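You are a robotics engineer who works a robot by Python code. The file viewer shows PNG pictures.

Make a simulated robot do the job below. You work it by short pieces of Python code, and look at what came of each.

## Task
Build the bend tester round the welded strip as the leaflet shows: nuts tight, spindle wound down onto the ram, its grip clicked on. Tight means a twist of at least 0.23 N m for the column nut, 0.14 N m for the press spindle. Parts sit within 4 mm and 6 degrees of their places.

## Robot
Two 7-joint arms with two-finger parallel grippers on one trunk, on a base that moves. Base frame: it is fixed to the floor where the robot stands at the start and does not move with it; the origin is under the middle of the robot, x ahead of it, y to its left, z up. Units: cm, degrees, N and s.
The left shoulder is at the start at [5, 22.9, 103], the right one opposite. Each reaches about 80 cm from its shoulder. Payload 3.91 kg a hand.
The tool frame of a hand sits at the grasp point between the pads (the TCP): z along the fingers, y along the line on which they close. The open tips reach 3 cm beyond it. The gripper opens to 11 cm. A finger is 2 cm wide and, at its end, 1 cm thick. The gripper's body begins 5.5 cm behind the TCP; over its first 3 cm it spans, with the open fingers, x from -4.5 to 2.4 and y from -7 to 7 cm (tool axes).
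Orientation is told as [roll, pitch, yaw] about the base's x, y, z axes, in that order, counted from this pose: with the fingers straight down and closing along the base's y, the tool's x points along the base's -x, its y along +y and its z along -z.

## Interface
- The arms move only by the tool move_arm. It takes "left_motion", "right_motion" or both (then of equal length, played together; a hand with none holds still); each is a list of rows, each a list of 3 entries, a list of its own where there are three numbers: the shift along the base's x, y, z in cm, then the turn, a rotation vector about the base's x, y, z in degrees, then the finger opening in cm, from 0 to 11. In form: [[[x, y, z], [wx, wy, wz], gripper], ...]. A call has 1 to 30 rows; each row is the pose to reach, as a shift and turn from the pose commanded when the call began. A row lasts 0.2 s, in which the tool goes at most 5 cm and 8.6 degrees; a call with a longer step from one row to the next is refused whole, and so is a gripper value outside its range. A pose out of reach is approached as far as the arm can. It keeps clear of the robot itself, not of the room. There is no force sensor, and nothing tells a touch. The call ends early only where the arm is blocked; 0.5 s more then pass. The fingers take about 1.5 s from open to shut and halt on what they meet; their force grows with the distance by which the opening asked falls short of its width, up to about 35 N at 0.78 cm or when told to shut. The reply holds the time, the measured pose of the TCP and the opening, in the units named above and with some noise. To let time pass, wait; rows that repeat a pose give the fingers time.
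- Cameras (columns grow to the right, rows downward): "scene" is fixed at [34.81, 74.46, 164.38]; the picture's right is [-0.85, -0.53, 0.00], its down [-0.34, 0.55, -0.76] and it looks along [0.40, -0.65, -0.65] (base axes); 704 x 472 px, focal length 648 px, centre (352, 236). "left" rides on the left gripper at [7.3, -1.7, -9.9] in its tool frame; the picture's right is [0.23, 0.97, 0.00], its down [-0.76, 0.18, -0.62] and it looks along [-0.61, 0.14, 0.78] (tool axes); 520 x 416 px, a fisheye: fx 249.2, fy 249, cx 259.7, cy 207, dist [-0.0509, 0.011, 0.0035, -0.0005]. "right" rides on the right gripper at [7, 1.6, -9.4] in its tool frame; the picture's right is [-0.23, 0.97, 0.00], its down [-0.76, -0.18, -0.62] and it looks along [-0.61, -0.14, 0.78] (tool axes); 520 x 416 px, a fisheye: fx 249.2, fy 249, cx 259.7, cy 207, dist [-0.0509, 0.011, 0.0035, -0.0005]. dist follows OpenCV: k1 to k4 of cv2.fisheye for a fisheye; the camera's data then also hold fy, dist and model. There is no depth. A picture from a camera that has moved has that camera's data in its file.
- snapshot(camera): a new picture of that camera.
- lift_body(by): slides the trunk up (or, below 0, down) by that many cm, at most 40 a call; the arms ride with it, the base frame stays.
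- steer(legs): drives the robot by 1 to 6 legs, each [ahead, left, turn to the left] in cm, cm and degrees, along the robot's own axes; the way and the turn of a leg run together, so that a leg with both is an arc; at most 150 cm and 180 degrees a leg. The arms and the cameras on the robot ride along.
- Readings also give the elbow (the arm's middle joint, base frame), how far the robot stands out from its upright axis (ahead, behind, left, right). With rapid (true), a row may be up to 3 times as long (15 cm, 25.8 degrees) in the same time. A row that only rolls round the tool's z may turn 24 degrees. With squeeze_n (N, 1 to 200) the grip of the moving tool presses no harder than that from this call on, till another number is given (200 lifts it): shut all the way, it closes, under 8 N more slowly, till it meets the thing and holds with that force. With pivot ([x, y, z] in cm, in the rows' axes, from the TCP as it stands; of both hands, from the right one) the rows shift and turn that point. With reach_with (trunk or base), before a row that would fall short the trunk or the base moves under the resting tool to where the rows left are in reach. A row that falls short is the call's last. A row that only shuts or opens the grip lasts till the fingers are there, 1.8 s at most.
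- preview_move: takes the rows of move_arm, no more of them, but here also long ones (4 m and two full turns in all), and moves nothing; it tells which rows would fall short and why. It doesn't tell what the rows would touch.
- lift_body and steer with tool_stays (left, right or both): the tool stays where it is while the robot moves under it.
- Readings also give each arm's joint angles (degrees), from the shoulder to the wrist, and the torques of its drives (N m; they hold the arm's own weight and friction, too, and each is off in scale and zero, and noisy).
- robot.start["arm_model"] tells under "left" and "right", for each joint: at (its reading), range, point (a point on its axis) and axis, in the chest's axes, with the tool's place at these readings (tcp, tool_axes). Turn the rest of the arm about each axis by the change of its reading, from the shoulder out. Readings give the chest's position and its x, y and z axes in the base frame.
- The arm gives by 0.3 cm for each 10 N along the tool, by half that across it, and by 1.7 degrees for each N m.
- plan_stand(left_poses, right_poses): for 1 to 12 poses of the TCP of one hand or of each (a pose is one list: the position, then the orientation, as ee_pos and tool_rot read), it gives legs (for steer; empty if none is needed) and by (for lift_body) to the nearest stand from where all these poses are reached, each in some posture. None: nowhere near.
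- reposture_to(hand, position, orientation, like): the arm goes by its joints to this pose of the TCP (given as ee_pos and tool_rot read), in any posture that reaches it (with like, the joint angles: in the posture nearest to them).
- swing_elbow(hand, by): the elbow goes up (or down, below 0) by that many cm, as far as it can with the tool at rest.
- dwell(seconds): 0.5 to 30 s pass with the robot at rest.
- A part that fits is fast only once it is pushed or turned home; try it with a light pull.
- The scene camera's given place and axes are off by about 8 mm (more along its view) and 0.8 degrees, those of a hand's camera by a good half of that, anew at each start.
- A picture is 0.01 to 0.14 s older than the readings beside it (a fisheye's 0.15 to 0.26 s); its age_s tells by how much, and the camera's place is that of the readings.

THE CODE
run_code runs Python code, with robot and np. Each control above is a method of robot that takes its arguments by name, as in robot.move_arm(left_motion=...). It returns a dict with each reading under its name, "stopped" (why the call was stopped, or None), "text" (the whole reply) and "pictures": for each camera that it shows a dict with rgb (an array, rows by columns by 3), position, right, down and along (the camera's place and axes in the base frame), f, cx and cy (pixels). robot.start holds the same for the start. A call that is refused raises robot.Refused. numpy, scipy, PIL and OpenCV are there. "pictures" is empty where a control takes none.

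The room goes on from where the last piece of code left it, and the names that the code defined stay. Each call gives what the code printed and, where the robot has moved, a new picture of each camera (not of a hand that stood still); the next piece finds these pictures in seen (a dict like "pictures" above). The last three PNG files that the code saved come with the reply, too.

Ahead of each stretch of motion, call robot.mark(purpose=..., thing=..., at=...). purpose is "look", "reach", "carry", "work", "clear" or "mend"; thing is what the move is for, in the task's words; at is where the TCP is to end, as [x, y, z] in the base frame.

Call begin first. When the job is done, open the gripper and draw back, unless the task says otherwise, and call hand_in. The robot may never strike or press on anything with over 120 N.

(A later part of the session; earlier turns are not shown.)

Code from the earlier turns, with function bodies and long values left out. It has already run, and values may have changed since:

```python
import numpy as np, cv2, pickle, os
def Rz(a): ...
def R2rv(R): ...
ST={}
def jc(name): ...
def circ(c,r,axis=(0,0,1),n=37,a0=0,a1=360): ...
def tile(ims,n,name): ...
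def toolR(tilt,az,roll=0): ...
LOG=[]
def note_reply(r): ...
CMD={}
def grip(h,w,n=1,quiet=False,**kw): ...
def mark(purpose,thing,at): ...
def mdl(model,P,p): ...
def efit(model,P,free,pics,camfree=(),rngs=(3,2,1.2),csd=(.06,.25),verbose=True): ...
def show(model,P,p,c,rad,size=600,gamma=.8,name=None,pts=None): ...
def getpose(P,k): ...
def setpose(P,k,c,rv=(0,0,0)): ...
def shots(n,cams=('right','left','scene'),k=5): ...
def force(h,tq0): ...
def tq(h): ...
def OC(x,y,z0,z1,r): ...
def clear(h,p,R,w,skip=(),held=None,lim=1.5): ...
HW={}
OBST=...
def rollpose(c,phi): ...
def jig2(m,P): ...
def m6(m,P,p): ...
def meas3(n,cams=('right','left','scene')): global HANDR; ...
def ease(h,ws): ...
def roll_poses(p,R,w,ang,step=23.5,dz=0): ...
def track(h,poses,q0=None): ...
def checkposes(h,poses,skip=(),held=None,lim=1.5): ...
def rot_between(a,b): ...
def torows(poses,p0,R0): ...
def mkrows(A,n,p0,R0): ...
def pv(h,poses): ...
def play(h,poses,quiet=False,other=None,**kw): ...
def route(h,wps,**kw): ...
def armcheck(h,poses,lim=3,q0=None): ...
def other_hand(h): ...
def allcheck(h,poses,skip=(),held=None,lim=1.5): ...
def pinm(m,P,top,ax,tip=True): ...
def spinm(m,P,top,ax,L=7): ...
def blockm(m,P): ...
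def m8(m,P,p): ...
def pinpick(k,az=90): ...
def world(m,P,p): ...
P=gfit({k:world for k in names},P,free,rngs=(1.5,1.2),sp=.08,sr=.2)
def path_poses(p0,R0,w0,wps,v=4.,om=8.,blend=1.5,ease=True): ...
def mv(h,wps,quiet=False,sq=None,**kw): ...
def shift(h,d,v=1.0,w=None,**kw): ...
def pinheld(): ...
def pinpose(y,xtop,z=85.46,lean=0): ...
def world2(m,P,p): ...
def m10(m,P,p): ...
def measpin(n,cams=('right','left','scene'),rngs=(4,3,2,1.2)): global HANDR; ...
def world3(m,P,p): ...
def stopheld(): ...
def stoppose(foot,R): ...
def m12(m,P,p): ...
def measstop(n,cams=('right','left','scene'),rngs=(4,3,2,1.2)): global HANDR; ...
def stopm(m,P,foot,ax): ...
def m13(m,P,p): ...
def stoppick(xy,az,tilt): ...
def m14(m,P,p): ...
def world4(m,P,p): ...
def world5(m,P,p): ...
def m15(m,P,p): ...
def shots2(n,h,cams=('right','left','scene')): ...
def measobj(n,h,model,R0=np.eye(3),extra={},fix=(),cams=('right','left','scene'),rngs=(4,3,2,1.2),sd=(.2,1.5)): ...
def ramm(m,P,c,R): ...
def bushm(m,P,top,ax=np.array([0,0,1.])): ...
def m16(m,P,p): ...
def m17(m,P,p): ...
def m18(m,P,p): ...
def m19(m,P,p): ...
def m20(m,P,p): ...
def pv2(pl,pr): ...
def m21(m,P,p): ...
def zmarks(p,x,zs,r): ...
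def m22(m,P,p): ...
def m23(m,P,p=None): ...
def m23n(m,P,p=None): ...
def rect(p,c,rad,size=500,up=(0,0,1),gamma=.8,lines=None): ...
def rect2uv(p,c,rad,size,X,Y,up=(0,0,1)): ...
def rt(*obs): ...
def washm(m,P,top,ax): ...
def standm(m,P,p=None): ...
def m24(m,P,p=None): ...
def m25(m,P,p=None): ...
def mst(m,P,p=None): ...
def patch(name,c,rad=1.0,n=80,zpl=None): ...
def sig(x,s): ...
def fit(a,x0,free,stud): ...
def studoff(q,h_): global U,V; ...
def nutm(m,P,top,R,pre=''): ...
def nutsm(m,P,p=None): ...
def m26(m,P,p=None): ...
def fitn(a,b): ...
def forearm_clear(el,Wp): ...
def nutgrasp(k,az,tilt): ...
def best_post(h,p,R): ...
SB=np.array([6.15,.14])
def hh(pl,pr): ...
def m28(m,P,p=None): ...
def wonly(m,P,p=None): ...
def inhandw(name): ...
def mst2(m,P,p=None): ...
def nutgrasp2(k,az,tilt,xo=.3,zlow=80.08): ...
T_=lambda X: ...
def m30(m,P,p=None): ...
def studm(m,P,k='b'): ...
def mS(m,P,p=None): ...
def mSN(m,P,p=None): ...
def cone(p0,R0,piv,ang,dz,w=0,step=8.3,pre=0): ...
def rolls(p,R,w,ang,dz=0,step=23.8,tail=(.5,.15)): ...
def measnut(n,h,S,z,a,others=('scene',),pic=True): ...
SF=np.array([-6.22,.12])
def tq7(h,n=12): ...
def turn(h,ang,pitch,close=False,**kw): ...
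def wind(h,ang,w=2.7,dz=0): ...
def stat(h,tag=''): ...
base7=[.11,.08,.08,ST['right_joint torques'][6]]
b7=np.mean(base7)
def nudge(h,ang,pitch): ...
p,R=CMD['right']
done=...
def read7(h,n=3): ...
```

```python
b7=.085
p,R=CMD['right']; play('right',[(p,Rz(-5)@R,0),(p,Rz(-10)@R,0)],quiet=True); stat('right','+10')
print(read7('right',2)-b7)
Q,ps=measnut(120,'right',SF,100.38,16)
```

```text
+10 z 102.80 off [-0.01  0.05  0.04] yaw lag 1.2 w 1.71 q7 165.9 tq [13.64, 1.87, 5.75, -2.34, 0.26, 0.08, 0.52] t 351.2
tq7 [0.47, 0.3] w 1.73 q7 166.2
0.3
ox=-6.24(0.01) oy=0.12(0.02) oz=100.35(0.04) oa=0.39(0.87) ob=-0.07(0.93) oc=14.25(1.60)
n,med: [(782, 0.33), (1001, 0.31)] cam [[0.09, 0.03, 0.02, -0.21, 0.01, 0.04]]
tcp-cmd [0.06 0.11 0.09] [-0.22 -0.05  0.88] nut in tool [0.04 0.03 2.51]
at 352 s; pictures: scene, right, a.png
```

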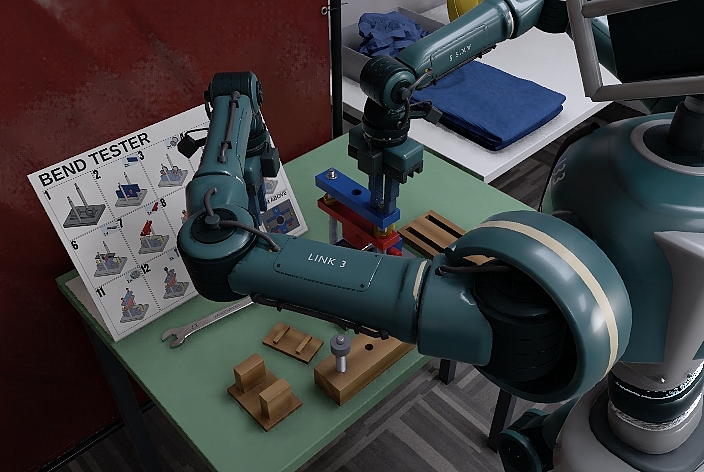

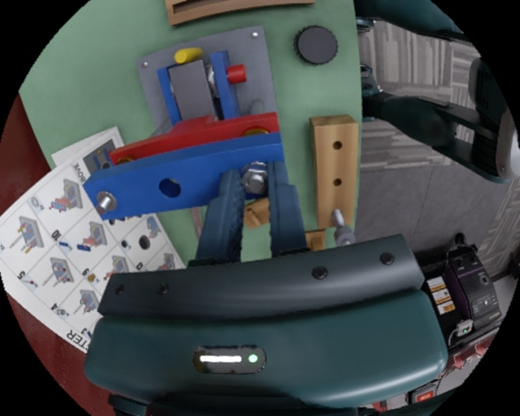

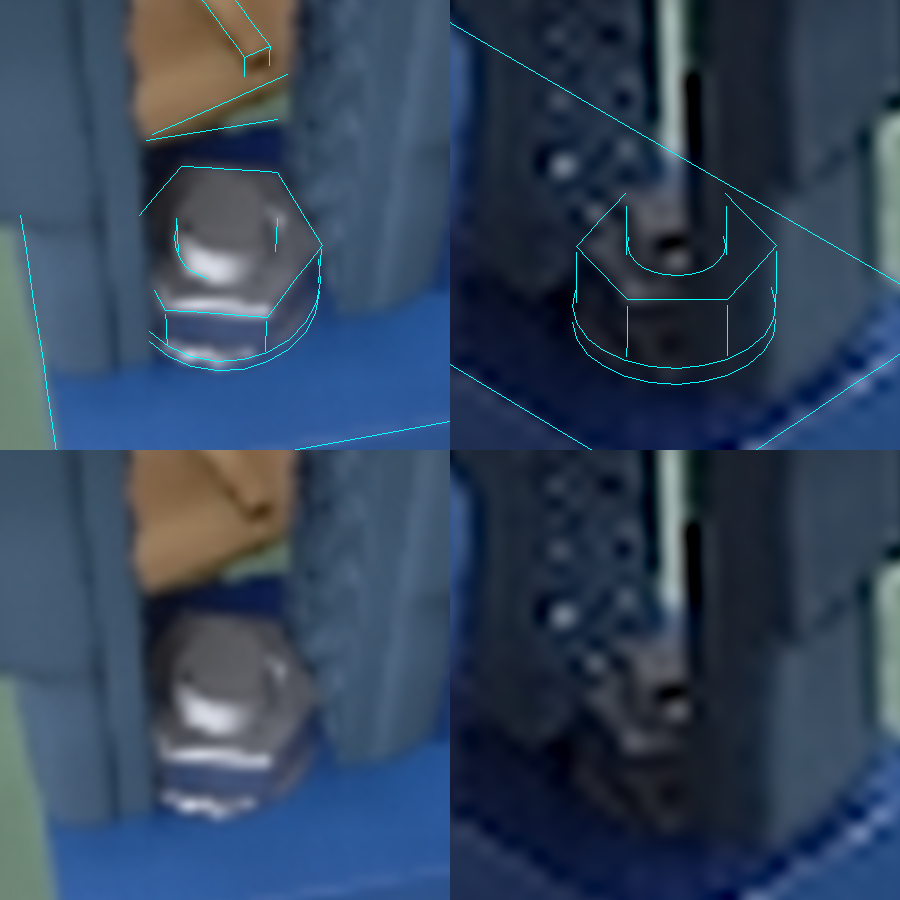

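```python
P.update(n1x=-6.22,n1y=.12,n1z=100.38,n1a=14.3)
def m32(m,P,p=None):
    m28(m,P,p)
    for k in('n1','n2'):
        if k+'x' in P: nutm(m,P,(P[k+'x'],P[k+'y'],P[k+'z']),Rz(P[k+'a']))
OBST['n1']=OC(*SF,99.6,100.4,.98); HW['right']=0
p0,R0=CMD['right']; RC=toolR(0,100); GC=np.array([-14.83,-7.06,83.2])
pr=[(p0,R0,2.7)]+path_poses(p0,R0,2.7,[(p0+[0,-.1,1.6],R0,2.8,1.3),(p0+[-3,-6,2.2],R0,4),(GC+[0,-1,16],RC,6),(GC+[0,0,6],RC,7),(GC+[0,0,2.2],RC,7,2)],v=3.5)
allcheck('right',pr,lim=1.5)
pGL,RGL,dL=nutgrasp2('L',-134,6,xo=.05,zlow=80.1)
p0,R0=CMD['left']
pl=route('left',[(pGL-RGL[:,2]*12+[.3,2.5,0],RGL,2.6),(pGL-RGL[:,2]*5+[0,.2,0],RGL,2.6,3),(pGL-RGL[:,2]*1.3,RGL,2.5,1.5)],v=2)
sv=CMD['right']; CMD['right']=pr[-1][:2]; allcheck('left',pl,lim=1.5); CMD['right']=sv
print(len(pl),len(pr)); hh(pl,pr); ok=pv2(pl,pr)
```

```text
clearances [(0.32, 'finger', 'n1', 0), (0.34, 'finger', 'head', 0), (0.34, 'finger', 'w1', 0), (0.7, 'finger', 'studN', 2), (1.12, 'finger', 'cap', 14)]
16 rows; joint margin (0.0, 7, [110.0, 23.0, -113.0, 121.0, -81.0, 68.0, 172.0]) err 2.09 end [  74.   25. -102.  114. -111.   79.  172.] forearm {}
clearances [(0.66, 'finger', 'base', 12), (0.77, 'finger', 'nutL', 13), (0.87, 'body', 'ram', 12), (1.24, 'body', 'head', 10), (1.41, 'finger', 'table', 13)]
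15 rows; joint margin (19.0, 0, [86.0, 29.0, -81.0, 72.0, 87.0, -96.0, -98.0]) err 0.00 end [  72.    1.  -82.   30.   80.  -80. -105.] forearm {'head': (3.0, 14)}
15 16
hand-hand (10.4, 1)
preview: right hand would fall short: row 13, 14, 15, 16 (row 13: joint 3, 7 at its end (1 is at the shoulder); short by 1.5 cm and 0.0 degrees; another posture of the arm reaches the last pose; with reach_with the robot looks for a place from which the rows are in reach)
at 352 s; pictures: scene
```

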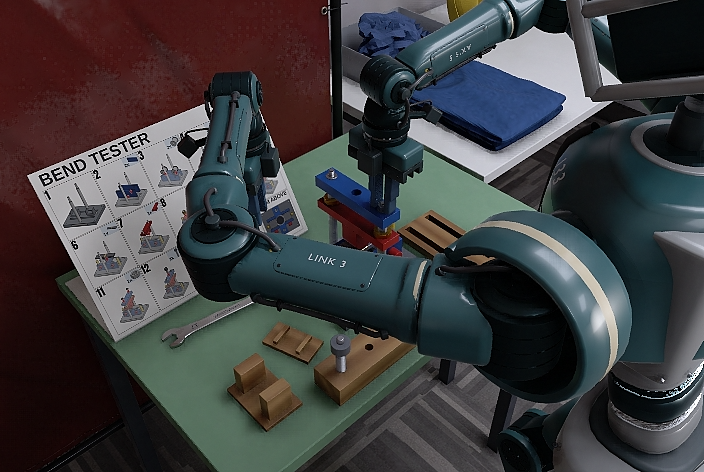

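```python
p0,R0=CMD['right']; RC=toolR(0,135)
pr=[(p0,R0,2.7)]+path_poses(p0,R0,2.7,[(p0+[0,-.1,1.8],R0,2.8,1.3),(p0+[-3,-6,2.4],toolR(0,112),4),(GC+[-.5,-1.5,16],RC,6),(GC+[0,0,6],RC,7),(GC+[0,0,2.2],RC,7,2)],v=3.5)
allcheck('right',pr,lim=1.5)
if hh(pl,pr)>4 and pv2(pl,pr):
    mark('reach','column nut',pGL)
    play('right',pr,other=pl)
    shots(121)
    Q,ps=efit(m32,P,{'nLx':.05,'nLy':.05,'nLa':3},[jc('L121')],camfree=[0],csd=(.12,.3),rngs=(3,2,1.5,1.2)); w=ps[0]
    offL=w['tcp']-CMD['left'][0]; print('tcp-cmd',offL,R2rv(w['Rt']@CMD['left'][1].T))
    ims=[show(m32,Q,w,(11.4,4.5,80.5),4,size=500,gamma=.6)]
    Q2,ps2=efit(m32,P,{'n1z':.1,'n1a':4},[jc('S121')],rngs=(1.5,1.2)); ims.append(show(m32,Q2,ps2[0],(-6.2,0,100),3,size=500)); ims.append(show(m32,P,jc('R121'),(-14.8,-7,81),6,size=500))
    tile(ims,3,'a.png')
```

```text
clearances [(0.32, 'finger', 'n1', 0), (0.34, 'finger', 'head', 0), (0.34, 'finger', 'w1', 0), (0.79, 'finger', 'studN', 0), (1.12, 'finger', 'cap', 15)]
17 rows; joint margin (5.1, 0, [109.0, 9.0, -107.0, 94.0, -72.0, 76.0, 167.0]) err 0.00 end [  89.   20. -118.  114. -103.   65.  143.] forearm {}
hand-hand (10.4, 1)
preview: every row is in reach
right at [-14.8   -7.03  85.42] off cmd [0.03 0.03 0.02] rot [0.14 0.28 0.4 ] w 6.98 q [92.0, 18.3, -120.4, 114.4, -101.3, 62.0, 143.2] tq [12.26, 0.93, 5.47, 0.59, -0.01, 0.03, 0.1] t 355.6
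left at [11.69  4.62 84.46] off cmd [ 0.   -0.14 -0.02] rot [-0.07  0.21 -0.11] w 2.56 q [72.6, 0.7, -82.0, 30.2, 80.5, -80.7, -105.8] tq [16.58, -1.07, 3.01, 1.48, 0.12, -0.07, 0.01] t 355.6
nLx=11.46(0.02) nLy=4.49(0.03) nLa=18.86(1.28)
n,med: [(233, 0.28)] cam [[-0.0, -0.02, 0.06, 0.23, -0.09, 0.03]]
tcp-cmd [ 0.08 -0.11  0.14] [ 0.16  0.14 -0.11]
view origin 187 98 scale 3.968
n1z=100.33(0.05) n1a=13.85(3.05)
n,med: [(1033, 0.3)] cam []
view origin 364 186 scale 13.158
view origin 167 80 scale 2.874
at 356 s; pictures: scene, right, left, a.png
```

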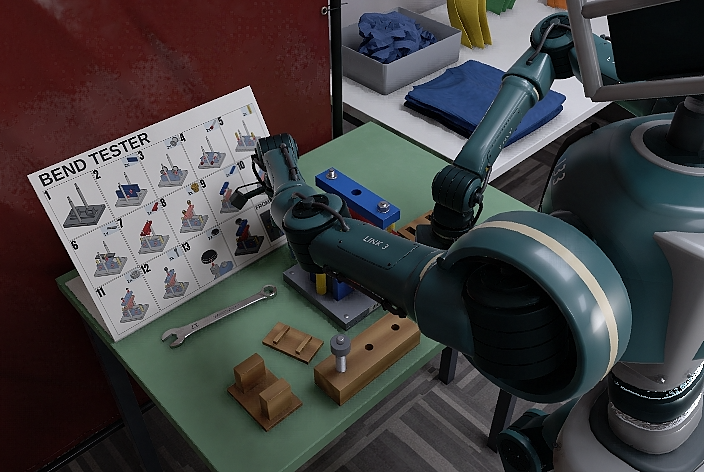

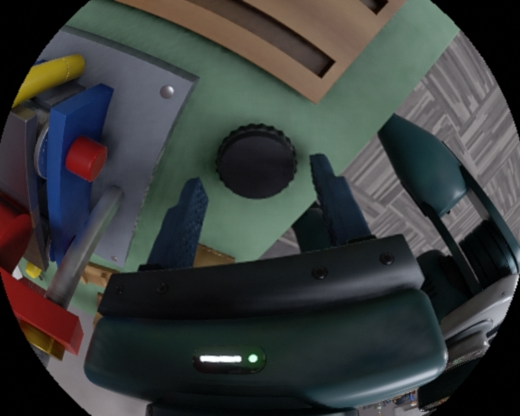

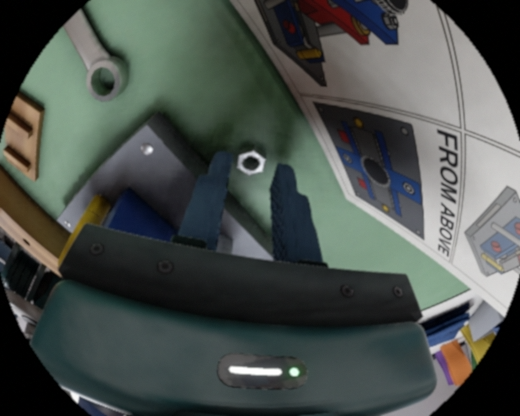

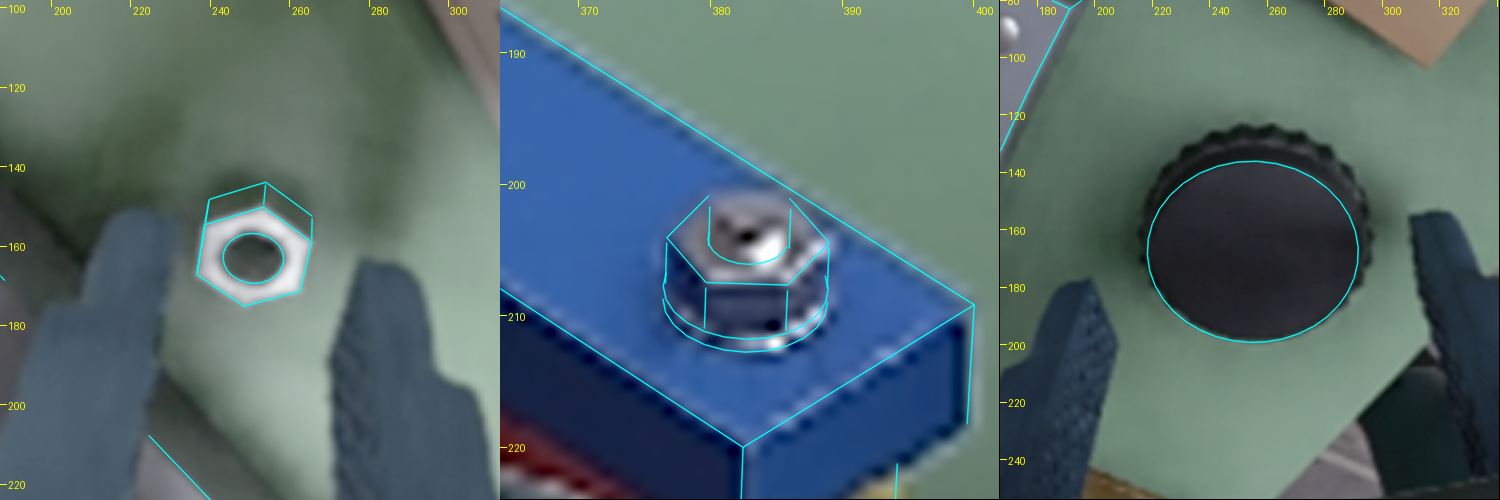

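```python
P['nLx'],P['nLy'],P['nLa']=Q['nLx'],Q['nLy'],18.3
pGL,RGL,dL=nutgrasp2('L',-132,6,xo=.05,zlow=80.1); print(clear('left',pGL,RGL,2.5,skip=('table','nutL','oh')))
t0L=tq('left')
pl=route('left',[(pGL-offL*[1,1,.6],RGL,2.4,.4)],blend=1); pl.append((pl[-1][0],pl[-1][1],0))
play('left',pl,squeeze_n=25); print(force('left',t0L))
note_reply(robot.dwell(seconds=.5)); shots(122,('left','scene'))
def m33(m,P,p=None):
    m32(m,P,p); c,R=getpose(P,'o'); nutm(m,P,c,R@Rz(P['na0']))
P['nLin']=0; P['na0']=18; setpose(P,'o',(P['nLx'],P['nLy'],80.78),(0,0,0))
Q,ps=efit(m33,P,{'ox':.15,'oy':.15,'oz':.03,'oa':1,'ob':1,'oc':5},[jc('L122')],camfree=[0],csd=(.12,.3),rngs=(2,1.5,1.2)); w=ps[0]
c,R=getpose(Q,'o'); hpN=w['Rt'].T@(c-w['tcp']); HRN=w['Rt'].T@Rz(Q['oc']); print('nut in tool',hpN,ST['left_grip_width'],'tcp-cmd',w['tcp']-CMD['left'][0])
show(m33,Q,w,c,3,size=600,gamma=.7,name='a.png')
for az in (-200,-160,-120,-80,-40,0,40):
    R=toolR(6,az); p=np.r_[SB,101.1]-R[:,2]*2.4
    print(az,[(b[1],b[2][3:]) for b in best_post('left',p,R) if b[1] in(75,90,105) and b[2][5]<0])
```

```text
[(0.57, 'finger', 'base'), (0.86, 'body', 'ram')]
left at [11.48  4.64 83.03] off cmd [-0.06 -0.14 -0.08] rot [-0.02  0.28 -0.02] w 1.61 q [71.2, 0.3, -81.8, 29.1, 79.9, -79.2, -104.1] tq [16.55, -1.0, 3.05, 1.47, 0.12, -0.06, -0.01] t 358.3
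[-0.02 -0.13  0.01  0.04  0.    0.02]
ox=11.49(0.03) oy=4.56(0.03) oz=80.77(0.03) oa=-0.04(0.83) ob=-0.46(0.83) oc=0.50(1.77)
n,med: [(193, 0.26)] cam [[0.02, -0.02, 0.11, 0.22, 0.0, 0.19]]
nut in tool [0.09 0.04 2.41] 1.61 tcp-cmd [ 0.04 -0.08  0.07]
view origin 200 123 scale 5.769
-200 [(75, [57, 82, -106, -149]), (90, [57, 95, -98, -148]), (105, [57, 108, -91, -150])]
-160 [(75, [59, 85, -103, -108]), (90, [59, 98, -95, -109]), (105, [59, 110, -88, -110])]
-120 [(75, [65, 85, -99, -67]), (90, [65, 98, -91, -67]), (105, [65, 110, -83, -69])]
-80 [(75, [70, 82, -96, -24]), (90, [70, 95, -88, -24]), (105, [70, 107, -79, -26])]
-40 [(75, [74, 78, -97, 18]), (90, [74, 90, -87, 19]), (105, [74, 102, -78, 18])]
0 [(75, [74, 75, -99, 59]), (90, [74, 87, -90, 61]), (105, [74, 99, -81, 60])]
40 [(75, [70, 74, -103, 98]), (90, [70, 86, -94, 100]), (105, [70, 99, -85, 99])]
at 359 s; pictures: scene, left, a.png
```

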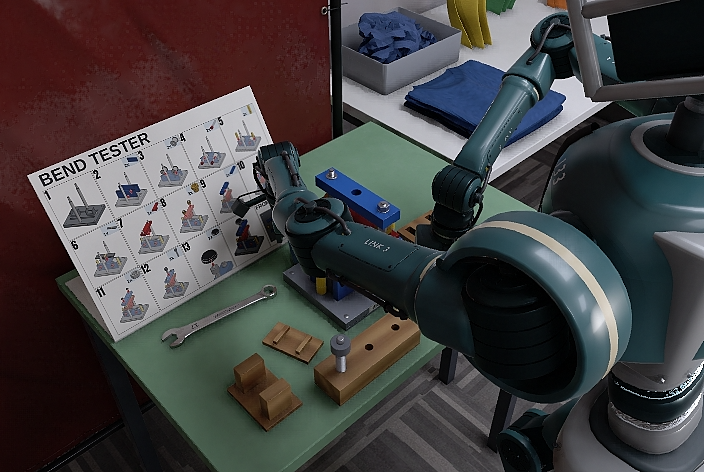

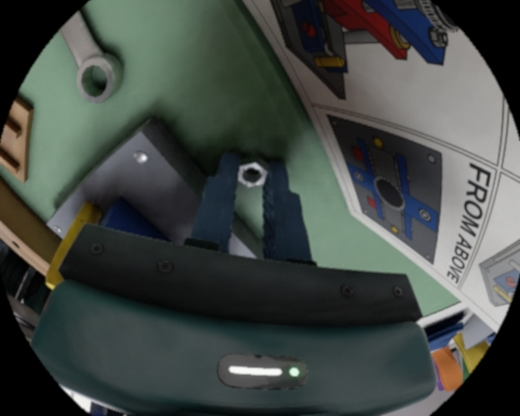

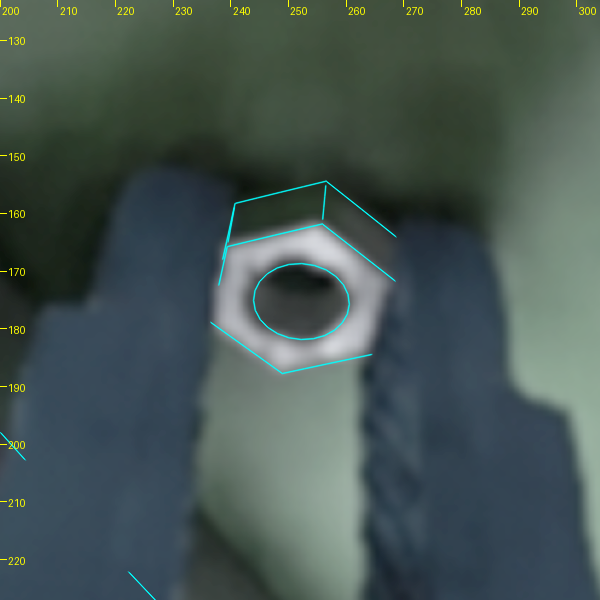

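```python
OBST.pop('nutL',None); HW['left']=1.65; SB=np.array([6.14,.14])
p0,R0=CMD['left']; Rw0=w['Rt']
RN=Rz(60)@R0; TN=np.r_[SB,102.0]-Rz(60)@Rw0@hpN-[0,-.04,0]
pl=route('left',[(p0-R0[:,2]*2.5,R0,0,1.),(p0-R0[:,2]*12+[0,1,0],R0,0,3),(np.array([11,7.5,103.5]),Rz(22)@R0,0),(TN+[.6,1.5,1.2],Rz(55)@R0,0,3),(TN,RN,0,1.2)],om=8)
heldN=np.vstack([circ(hpN-HRN[:,2]*z,.98,HRN[:,2]) for z in(0,.8)])
allcheck('left',pl,held=heldN,lim=1.5,skip=('table',))
if pv('left',pl):
    mark('carry','column nut',TN)
    play('left',pl)
    hp,HR=hpN,HRN; P['na0']=18+60
    Q,ps=measobj(123,'left',m33,R0=Rz(60),cams=('left','scene'),rngs=(3,2,1.2),sd=(.1,3))
    tile([rect(q,(6.15,.1,101),2.2,lines=mdl(m33,Q,q).lines()) for q in ps]+[rect(q,(6.15,.1,101),2.2) for q in ps],2,'a.png')
```

```text
clearances [(0.51, 'held', 'studF', 16), (0.63, 'finger', 'studF', 17), (0.83, 'finger', 'base', 0), (0.9, 'body', 'ram', 1), (1.33, 'body', 'head', 3)]
19 rows; joint margin (16.7, 10, [86.0, 15.0, -73.0, 60.0, 84.0, -98.0, -58.0]) err 0.00 end [ 86.  13. -75.  71.  83. -97. -15.] forearm {'head': (2.4, 0)}
preview: every row is in reach
left at [  6.17   0.4  104.41] off cmd [0.1  0.07 0.01] rot [-0.47  0.16 -0.33] w 1.61 q [87.6, 13.7, -77.6, 71.2, 85.9, -94.4, -15.5] tq [15.32, -0.66, 5.62, 0.88, 0.04, 0.15, 0.0] t 362.9
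ox=6.16(0.03) oy=0.15(0.04) oz=101.97(0.06) oa=0.18(1.35) ob=-3.55(1.59) oc=1.03(1.69)
n,med: [(527, 0.38), (967, 0.3)] cam [[-0.08, -0.06, 0.03, -0.08, -0.13, 0.03]]
tcp-cmd [0.03 0.03 0.01] [-0.61  0.03 -0.25] by hand [  6.19   0.19 102.01] [-0.41 -0.33  0.04]
at 363 s; pictures: scene, left, a.png
```

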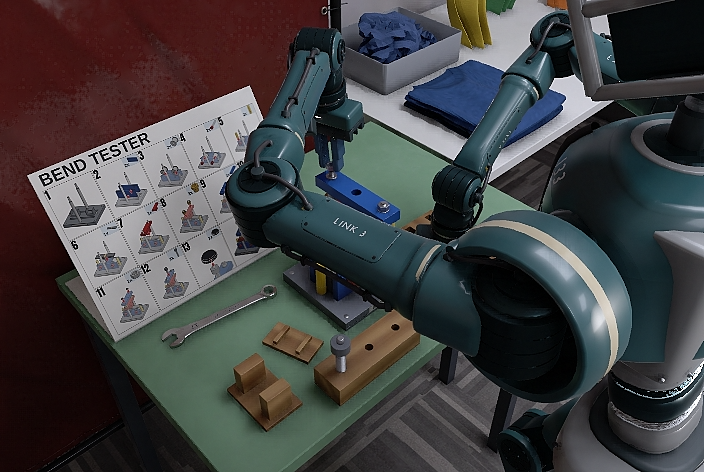

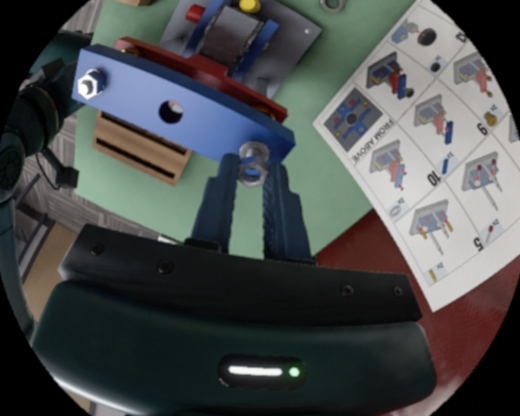

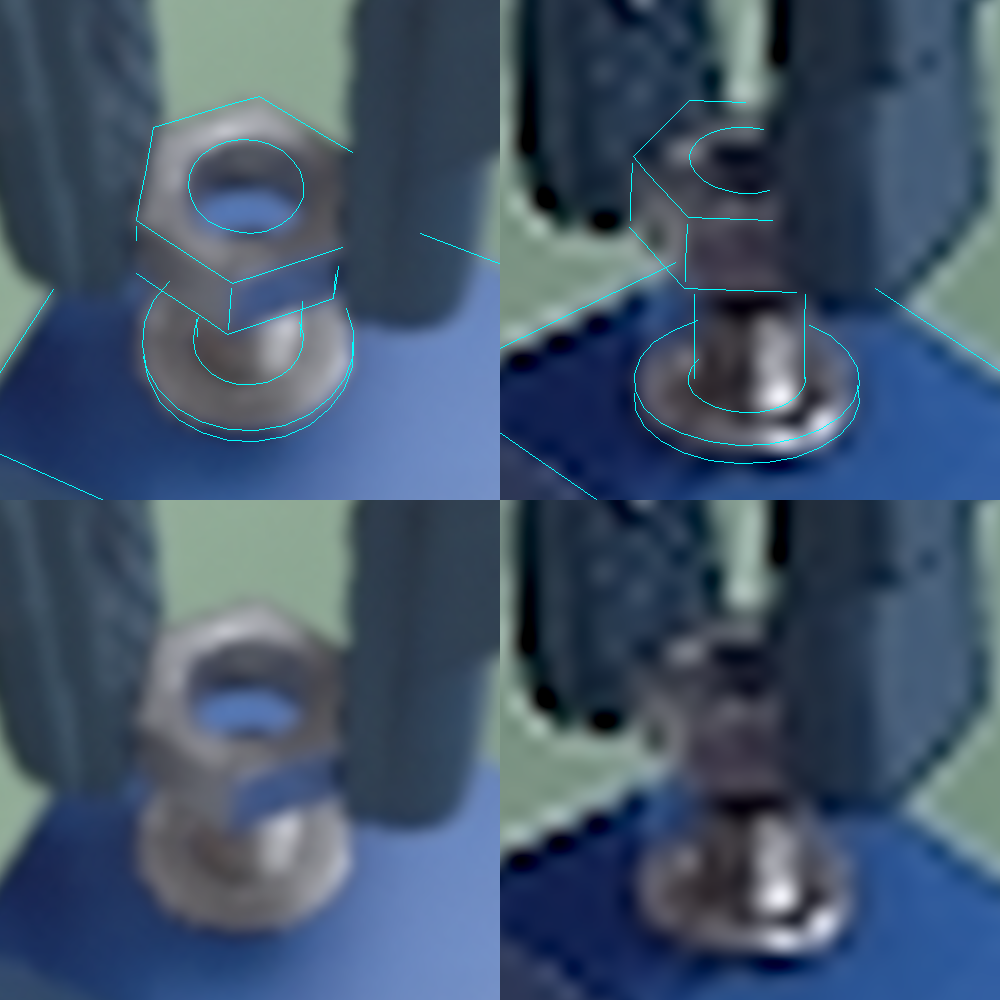

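```python
t0L=tq('left'); p0,R0=CMD['left']
mark('carry','column nut',p0+[-.02,-.02,-.85])
mv('left',[(p0+[-.02,-.02,-.85],R0,0,.2)],blend=1)
print('F',force('left',t0L))
Q,ps=measobj(124,'left',m33,R0=Rz(60),cams=('left','scene'),rngs=(3,2,1.2),sd=(.1,3))
tile([rect(q,(6.15,.1,101),2.2,lines=mdl(m33,Q,q).lines()) for q in ps]+[rect(q,(6.15,.1,101),2.2) for q in ps],2,'a.png')
```

```text
left at [  6.14   0.34 103.56] off cmd [0.1  0.03 0.01] rot [-0.47  0.16 -0.33] w 1.61 q [86.8, 13.8, -77.9, 71.4, 85.3, -93.7, -15.5] tq [15.67, -0.09, 5.8, 0.66, 0.1, 0.07, -0.01] t 364.6
F [-0.18 -1.08 -0.73  0.15 -0.13  0.03]
ox=6.16(0.03) oy=0.13(0.04) oz=101.11(0.06) oa=0.47(1.26) ob=-3.30(1.49) oc=0.52(1.60)
n,med: [(533, 0.39), (923, 0.29)] cam [[-0.02, -0.08, 0.04, -0.09, -0.19, -0.05]]
tcp-cmd [0.05 0.03 0.01] [-0.6  -0.04 -0.28] by hand [  6.19   0.17 101.16] [-0.4  -0.41  0.01]
at 365 s; pictures: scene, left, a.png
```

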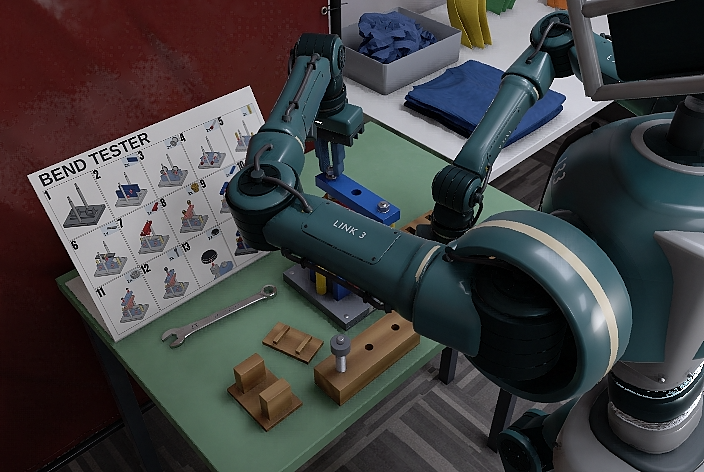

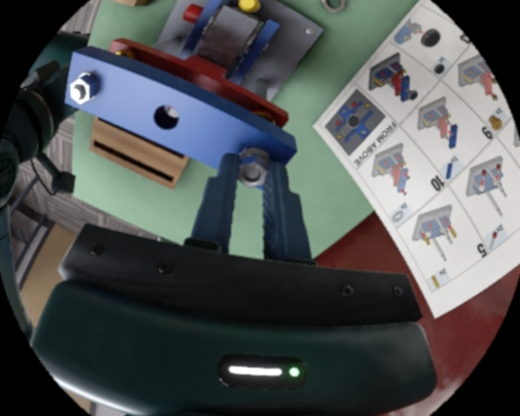

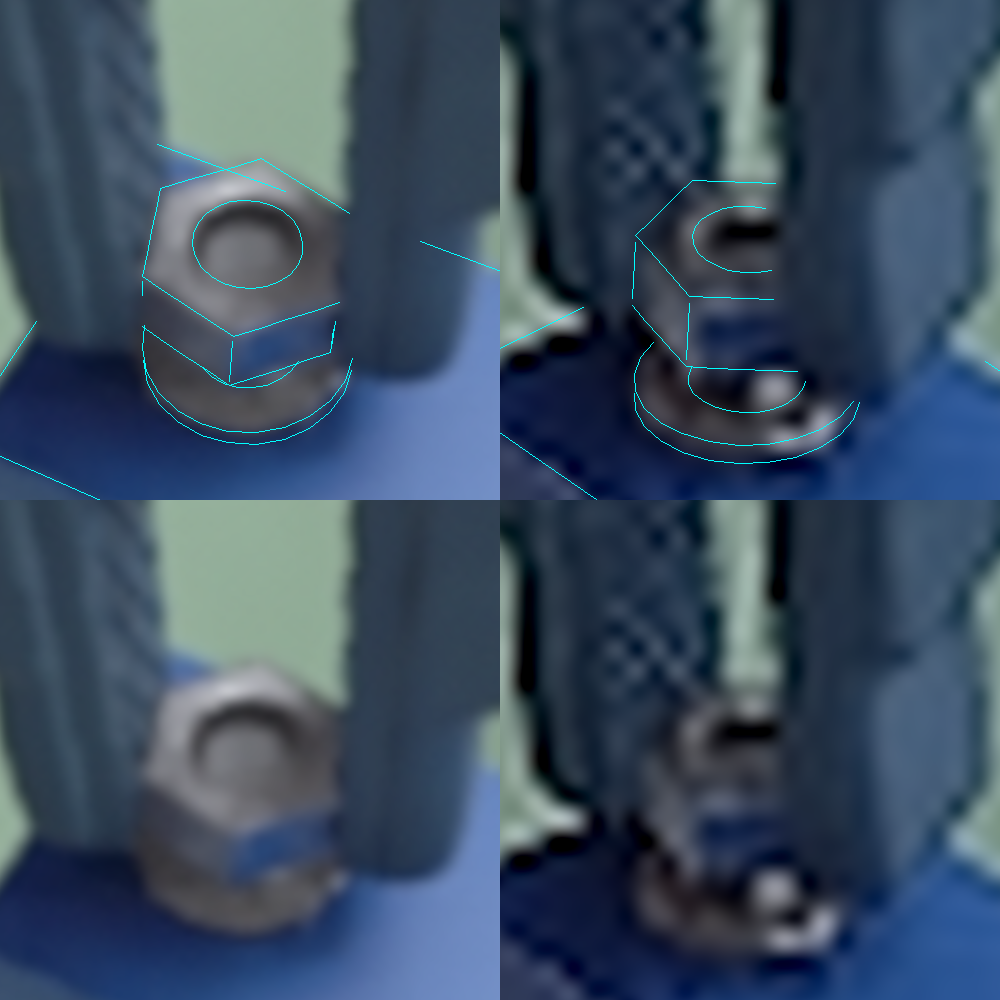

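```python
p0,R0=CMD['left']; piv=np.array([6.15,.14,101.13])-np.array([.05,.02,0])
pl=cone(p0,R0,piv,-130,-.055,pre=-.3)
allcheck('left',pl,skip=('studF',),lim=1.0)
if pv('left',pl):
    mark('work','column nut',pl[-1][0])
    play('left',pl); print('F',force('left',t0L))
    Q,ps=measnut(125,'left',SB,100.9,(18.5+60-130)%60)
```

```text
clearances [(0.51, 'finger', 'w2', 14), (0.69, 'finger', 'head', 14)]
17 rows; joint margin (13.7, 16, [90.0, 6.0, -83.0, 58.0, 89.0, -101.0, -150.0]) err 0.00 end [  90.    6.  -83.   58.   89. -101. -150.] forearm {}
preview: every row is in reach
left at [  6.31  -0.01 103.37] off cmd [ 0.03 -0.05  0.17] rot [ 0.22  0.02 -0.12] w 1.61 q [89.5, 5.2, -81.0, 57.3, 87.7, -102.7, -150.2] tq [13.82, -1.38, 4.12, 0.34, 0.02, 0.51, -0.05] t 368.3
F [-3.79  2.58  4.8  -0.31 -0.53  0.05]
ox=6.14(0.02) oy=0.11(0.01) oz=100.91(0.03) oa=-0.10(0.86) ob=-0.43(0.75) oc=8.14(1.48)
n,med: [(710, 0.28), (960, 0.31)] cam [[0.03, 0.07, -0.03, -0.08, 0.06, 1.21]]
tcp-cmd [0.05 0.04 0.16] [0.17 0.17 1.16] nut in tool [0.08 0.04 2.45]
at 368 s; pictures: scene, left, a.png
```

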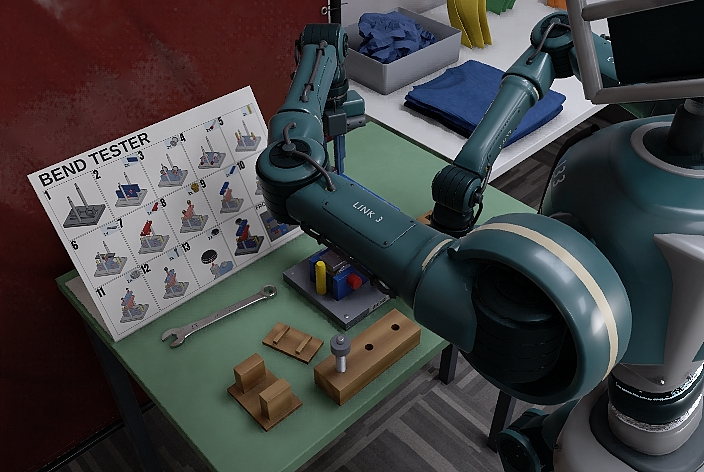

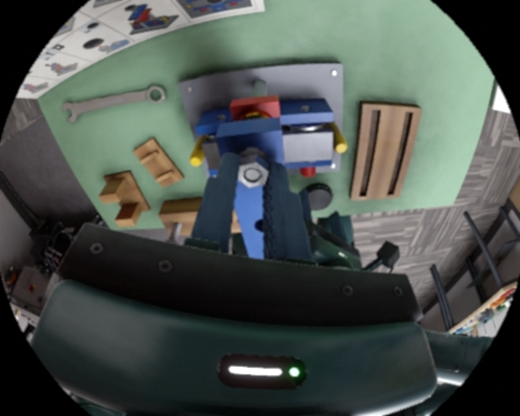

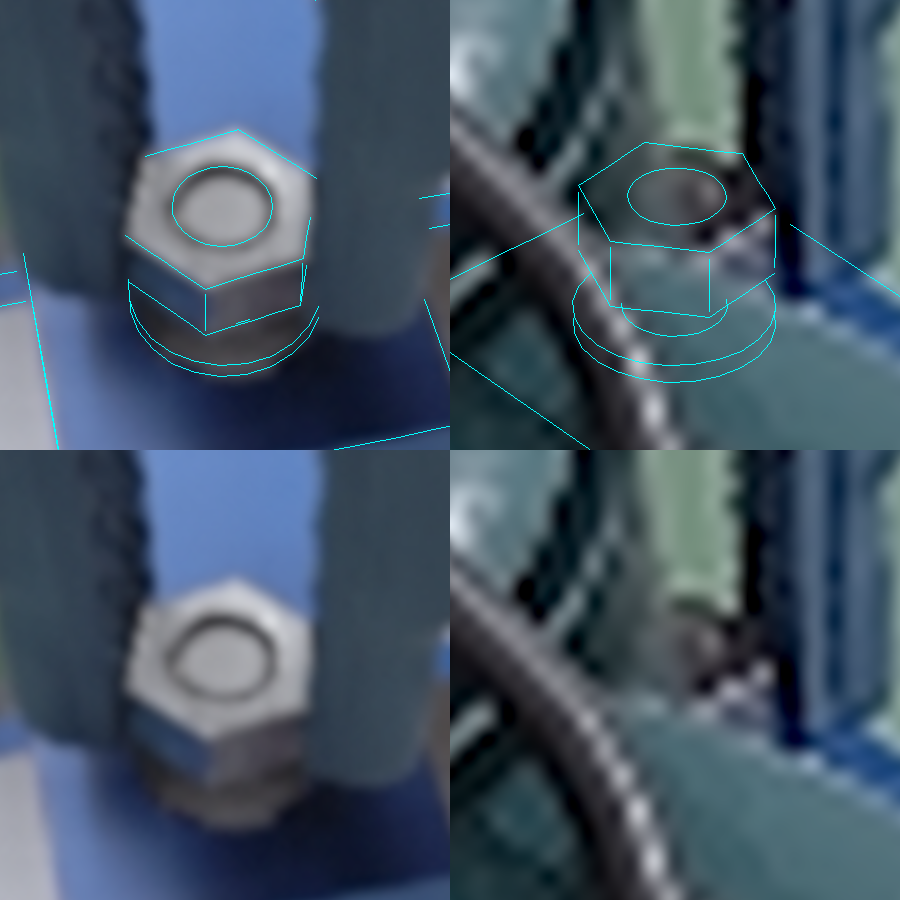

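```python
p0,R0=CMD['left']; HW['left']=0
pV=np.array([6.10,.10,103.05]); Rv=toolR(0,-202)
pl=[(p0,R0,2.7)]+path_poses(p0,R0,2.7,[(pV,Rv,2.7)],om=6,blend=1,ease=False)+rolls(pV,Rv,2.7,300)
allcheck('left',pl,skip=('studF',),lim=1.)
mark('work','column nut',pV)
play('left',pl,quiet=True); stat('left','back')
turn('left',300,.15,close=True); stat('left','turned')
b7L=-.005
for k in range(2):
    if abs(ST['left_joint torques'][6]-b7L)>.14 or ST['left_grip_width']>1.68: break
    wind('left',300,dz=.125*k); stat('left','back')
    turn('left',300,.15,close=True); stat('left','turned')
Q,ps=measnut(126,'left',SB,100.55,8)
```

```text
clearances [(0.52, 'finger', 'w2', 3), (0.63, 'finger', 'head', 3)]
19 rows; joint margin (12.7, 0, [89.0, 6.0, -81.0, 58.0, 88.0, -102.0, -150.0]) err 0.00 end [  86.    9.  -75.   67.   80. -101.  154.] forearm {}
back z 103.08 off [-0.15  0.05  0.03] yaw lag 0.0 w 2.71 q7 153.6 tq [15.24, 0.08, 5.51, 1.47, -0.03, -0.05, 0.0] t 372.7
turned z 102.88 off [ 0.05 -0.02 -0.05] yaw lag -0.4 w 1.62 q7 -146.2 tq [15.12, -0.51, 5.83, 0.86, 0.23, 0.08, -0.06] t 376.7
back z 103.11 off [ 0.08 -0.02  0.19] yaw lag -0.1 w 2.72 q7 153.6 tq [15.32, -0.2, 5.4, 1.59, 0.09, 0.04, -0.05] t 380.6
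turned z 102.92 off [0.08 0.06 0.12] yaw lag -0.1 w 1.63 q7 -146.0 tq [14.88, -0.35, 5.77, 0.73, 0.18, 0.08, -0.06] t 384.8
back z 102.91 off [ 0.    0.01 -0.02] yaw lag -0.0 w 2.73 q7 153.6 tq [15.7, -0.34, 5.41, 1.15, 0.01, 0.01, -0.06] t 388.6
turned z 102.85 off [0.08 0.04 0.05] yaw lag -0.1 w 1.64 q7 -146.0 tq [15.18, -0.76, 5.58, 0.73, 0.0, 0.02, -0.04] t 392.8
ox=6.13(0.02) oy=0.12(0.01) oz=100.48(0.03) oa=-0.09(0.86) ob=-0.43(0.79) oc=10.55(1.46)
n,med: [(653, 0.31), (988, 0.28)] cam [[-0.01, 0.01, -0.02, -0.07, 0.1, 1.91]]
tcp-cmd [ 0.1   0.02 -0.01] [0.01 0.19 1.77] nut in tool [-0.06  0.02  2.31]
at 393 s; pictures: scene, left, a.png
```

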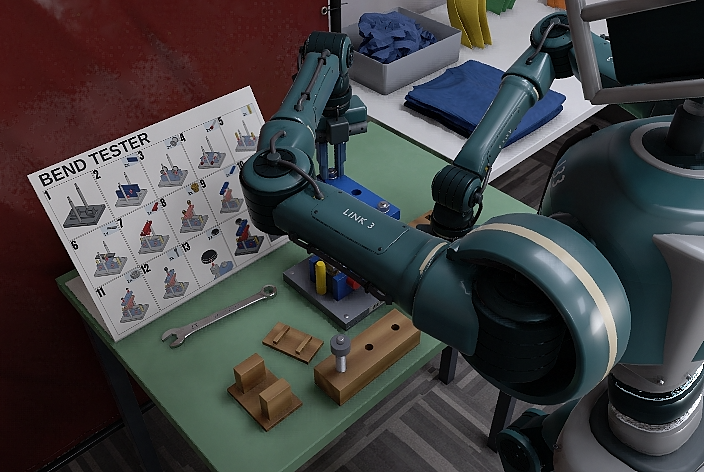

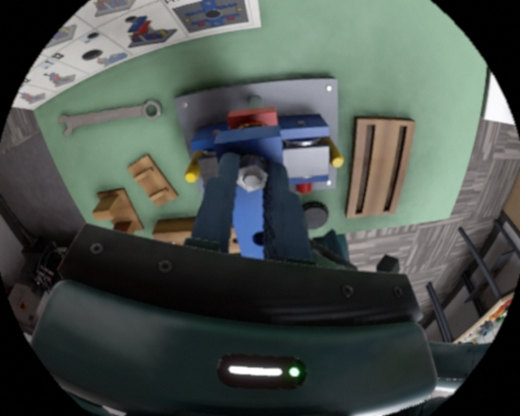

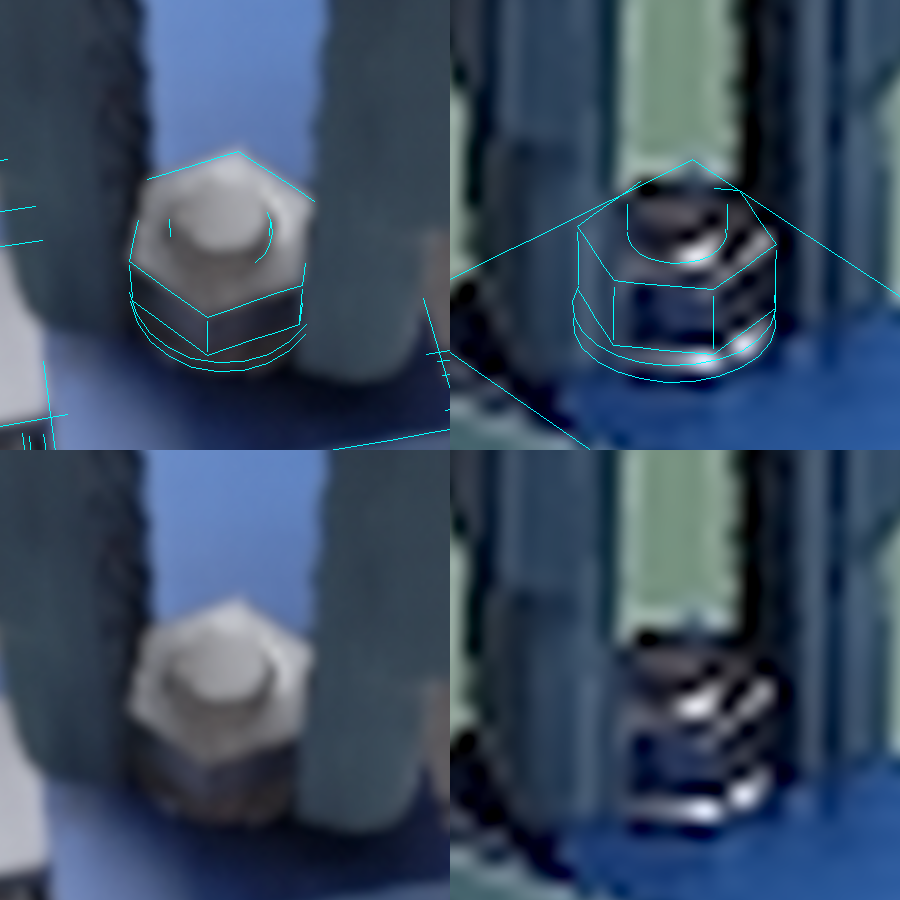

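```python
b7L=np.mean([l['left_joint torques'][6] for l in LOG[-150:] if 'left_joint torques' in l and l['left_grip_width']>2.5 and l['clock']>283]); print('free reading',b7L)
wind('left',300,dz=.11); stat('left','back')
turn('left',300,.15,close=True); stat('left','turned')
if abs(ST['left_joint torques'][6]-b7L)<.12 and ST['left_grip_width']<1.68:
    wind('left',240,dz=.05); stat('left','back')
    p,R=CMD['left']; play('left',[(p,R,0)]+rolls(p,R,0,-60,dz=-.025),quiet=True,squeeze_n=200); done=60; stat('left',str(done))
    while done<240 and b7L-ST['left_joint torques'][6]<.13 and ST['left_grip_width']<1.66:
        nudge('left',20,.15); done+=20; stat('left',str(done))
```

```text
free reading -0.006818181818181818
back z 103.01 off [ 0.04 -0.    0.1 ] yaw lag -0.0 w 2.73 q7 153.3 tq [14.9, -0.28, 5.11, 1.54, 0.0, 0.1, 0.05] t 396.7
turned z 102.82 off [0.15 0.04 0.03] yaw lag -0.2 w 1.63 q7 -145.9 tq [14.86, -1.54, 5.74, 1.26, 0.52, 0.08, -0.06] t 400.7
back z 102.82 off [ 0.03 -0.14 -0.02] yaw lag -0.0 w 2.73 q7 93.7 tq [15.26, -0.9, 5.66, 0.79, 0.0, 0.08, -0.06] t 404.0
60 z 102.86 off [0.03 0.06 0.05] yaw lag 0.0 w 1.57 q7 34.2 tq [14.94, -1.37, 5.96, 1.67, 0.46, 0.23, -0.04] t 405.7
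80 z 102.85 off [0.03 0.06 0.05] yaw lag -0.3 w 1.57 q7 13.7 tq [15.59, -2.1, 5.76, 1.62, 0.35, 0.52, -0.03] t 406.5
100 z 102.84 off [0.04 0.07 0.05] yaw lag -0.2 w 1.57 q7 -6.2 tq [15.2, -1.64, 5.64, 1.64, 0.57, 0.08, -0.06] t 407.2
120 z 102.83 off [0.04 0.07 0.05] yaw lag 0.4 w 1.57 q7 -25.5 tq [15.16, -2.05, 5.84, 1.77, 0.47, 0.2, -0.24] t 407.9
at 408 s; pictures: scene, left
```

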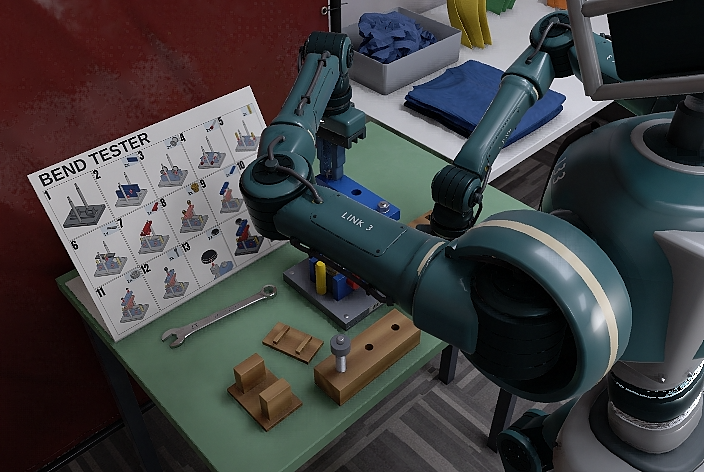

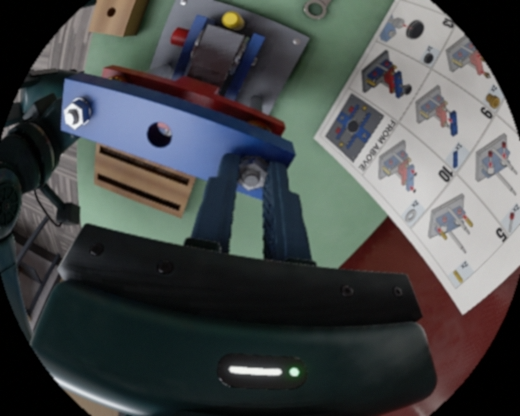

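```python
for k in range(4):
    nudge('left',8,0); stat('left','+%d'%(8*k+8))
    if b7L-ST['left_joint torques'][6]>.38: break
print(b7L-read7('left',1))
Q,ps=measnut(127,'left',SB,100.35,(8-8*k-6)%60)
```

```text
+8 z 102.83 off [0.04 0.06 0.05] yaw lag 0.7 w 1.58 q7 -33.2 tq [15.13, -2.03, 5.7, 1.95, 0.47, 0.13, -0.38] t 408.4
+16 z 102.83 off [0.04 0.03 0.05] yaw lag 0.8 w 1.61 q7 -41.0 tq [15.07, -2.75, 5.62, 1.76, 0.53, 0.04, -0.53] t 408.9
tq7 [-0.34] w 1.61 q7 -41.3
0.3331818181818182
ox=6.14(0.01) oy=0.13(0.03) oz=100.35(0.05) oa=0.80(0.84) ob=0.01(0.94) oc=55.65(1.94)
n,med: [(533, 0.25), (923, 0.29)] cam [[0.0, 0.02, 0.01, -0.18, -0.1, 0.02]]
tcp-cmd [0.04 0.06 0.03] [-0.19 -0.24  0.45] nut in tool [-0.02 -0.01  2.46]
at 409 s; pictures: scene, left, a.png
```

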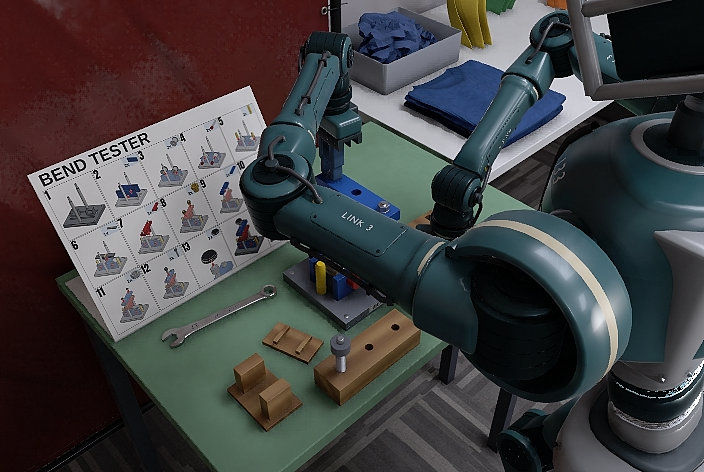

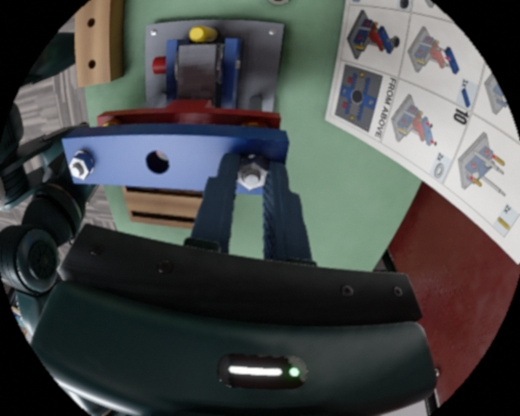

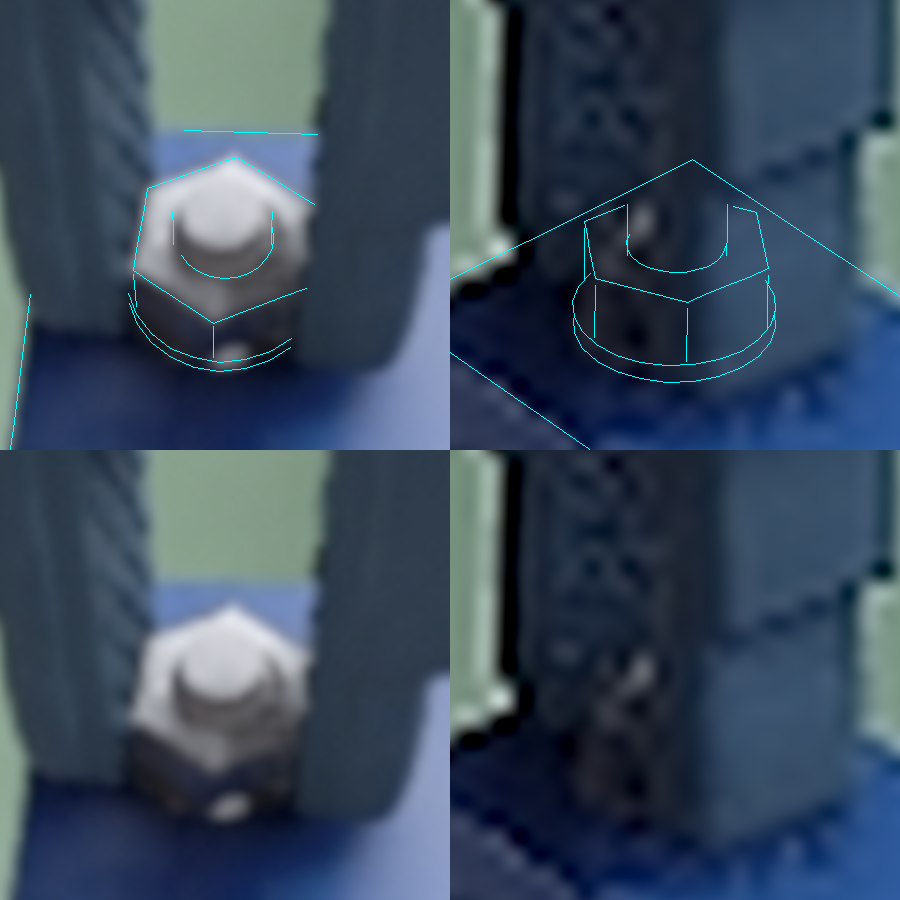

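```python
P.update(n2x=6.14,n2y=.13,n2z=100.36,n2a=55.6); OBST['n2']=OC(*SB,99.6,100.4,.98)
GS=np.array([-15.89,18.28,91.65]); RS=toolR(0,-10)
OBST['spindle']=OC(-15.89,18.28,88.5,90.1,1.49); OBST['spsh']=OC(-15.89,18.28,84,91,.75)
p0,R0=CMD['left']
pl=[(p0,R0,2.7)]+path_poses(p0,R0,2.7,[(p0+[0,0,1.9],R0,2.8,1.3),(p0+[-3,6,2.3],toolR(0,-82),3.2),(GS+[1,-1,9],toolR(0,-22),4),(GS+[0,0,4.5],RS,4.1),(GS+[0,0,1.9],RS,4.1,2)],v=3.5)
allcheck('left',pl,lim=1.5); pv('left',pl)
for z in (111,108,104):
    for az in (100,-220):
        print(z,az,[(b[1],b[2]) for b in best_post('left',np.array([0,.14,z]),toolR(0,az)) if b[1] in(75,90,105) and b[2][5]<0])
```

```text
clearances [(0.34, 'finger', 'n2', 0), (0.35, 'finger', 'w2', 0), (0.36, 'finger', 'head', 0), (0.72, 'finger', 'spindle', 17), (0.78, 'finger', 'studF', 0), (1.3, 'finger', 'spsh', 15)]
19 rows; joint margin (10.0, 14, [74.0, 60.0, -82.0, 134.0, 80.0, -91.0, 62.0]) err 0.00 end [ 71.  60. -84. 133.  76. -89.  62.] forearm {}
preview: every row is in reach
111 100 [(105, [110, 15, -98, 82, 110, -90, 165])]
111 -220 [(75, [91, 13, -70, 82, 88, -110, -152]), (90, [100, 15, -84, 82, 99, -100, -152]), (105, [110, 15, -98, 82, 110, -90, -155])]
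108 100 [(105, [108, 16, -100, 84, 107, -87, 166])]
108 -220 [(75, [87, 14, -72, 84, 85, -107, -152]), (90, [97, 16, -86, 84, 97, -97, -152]), (105, [108, 16, -100, 84, 107, -87, -154])]
104 100 []
104 -220 [(75, [83, 15, -74, 85, 82, -104, -152]), (90, [94, 17, -88, 85, 93, -93, -151]), (105, [104, 16, -102, 85, 104, -83, -153])]
at 409 s; pictures: scene
```

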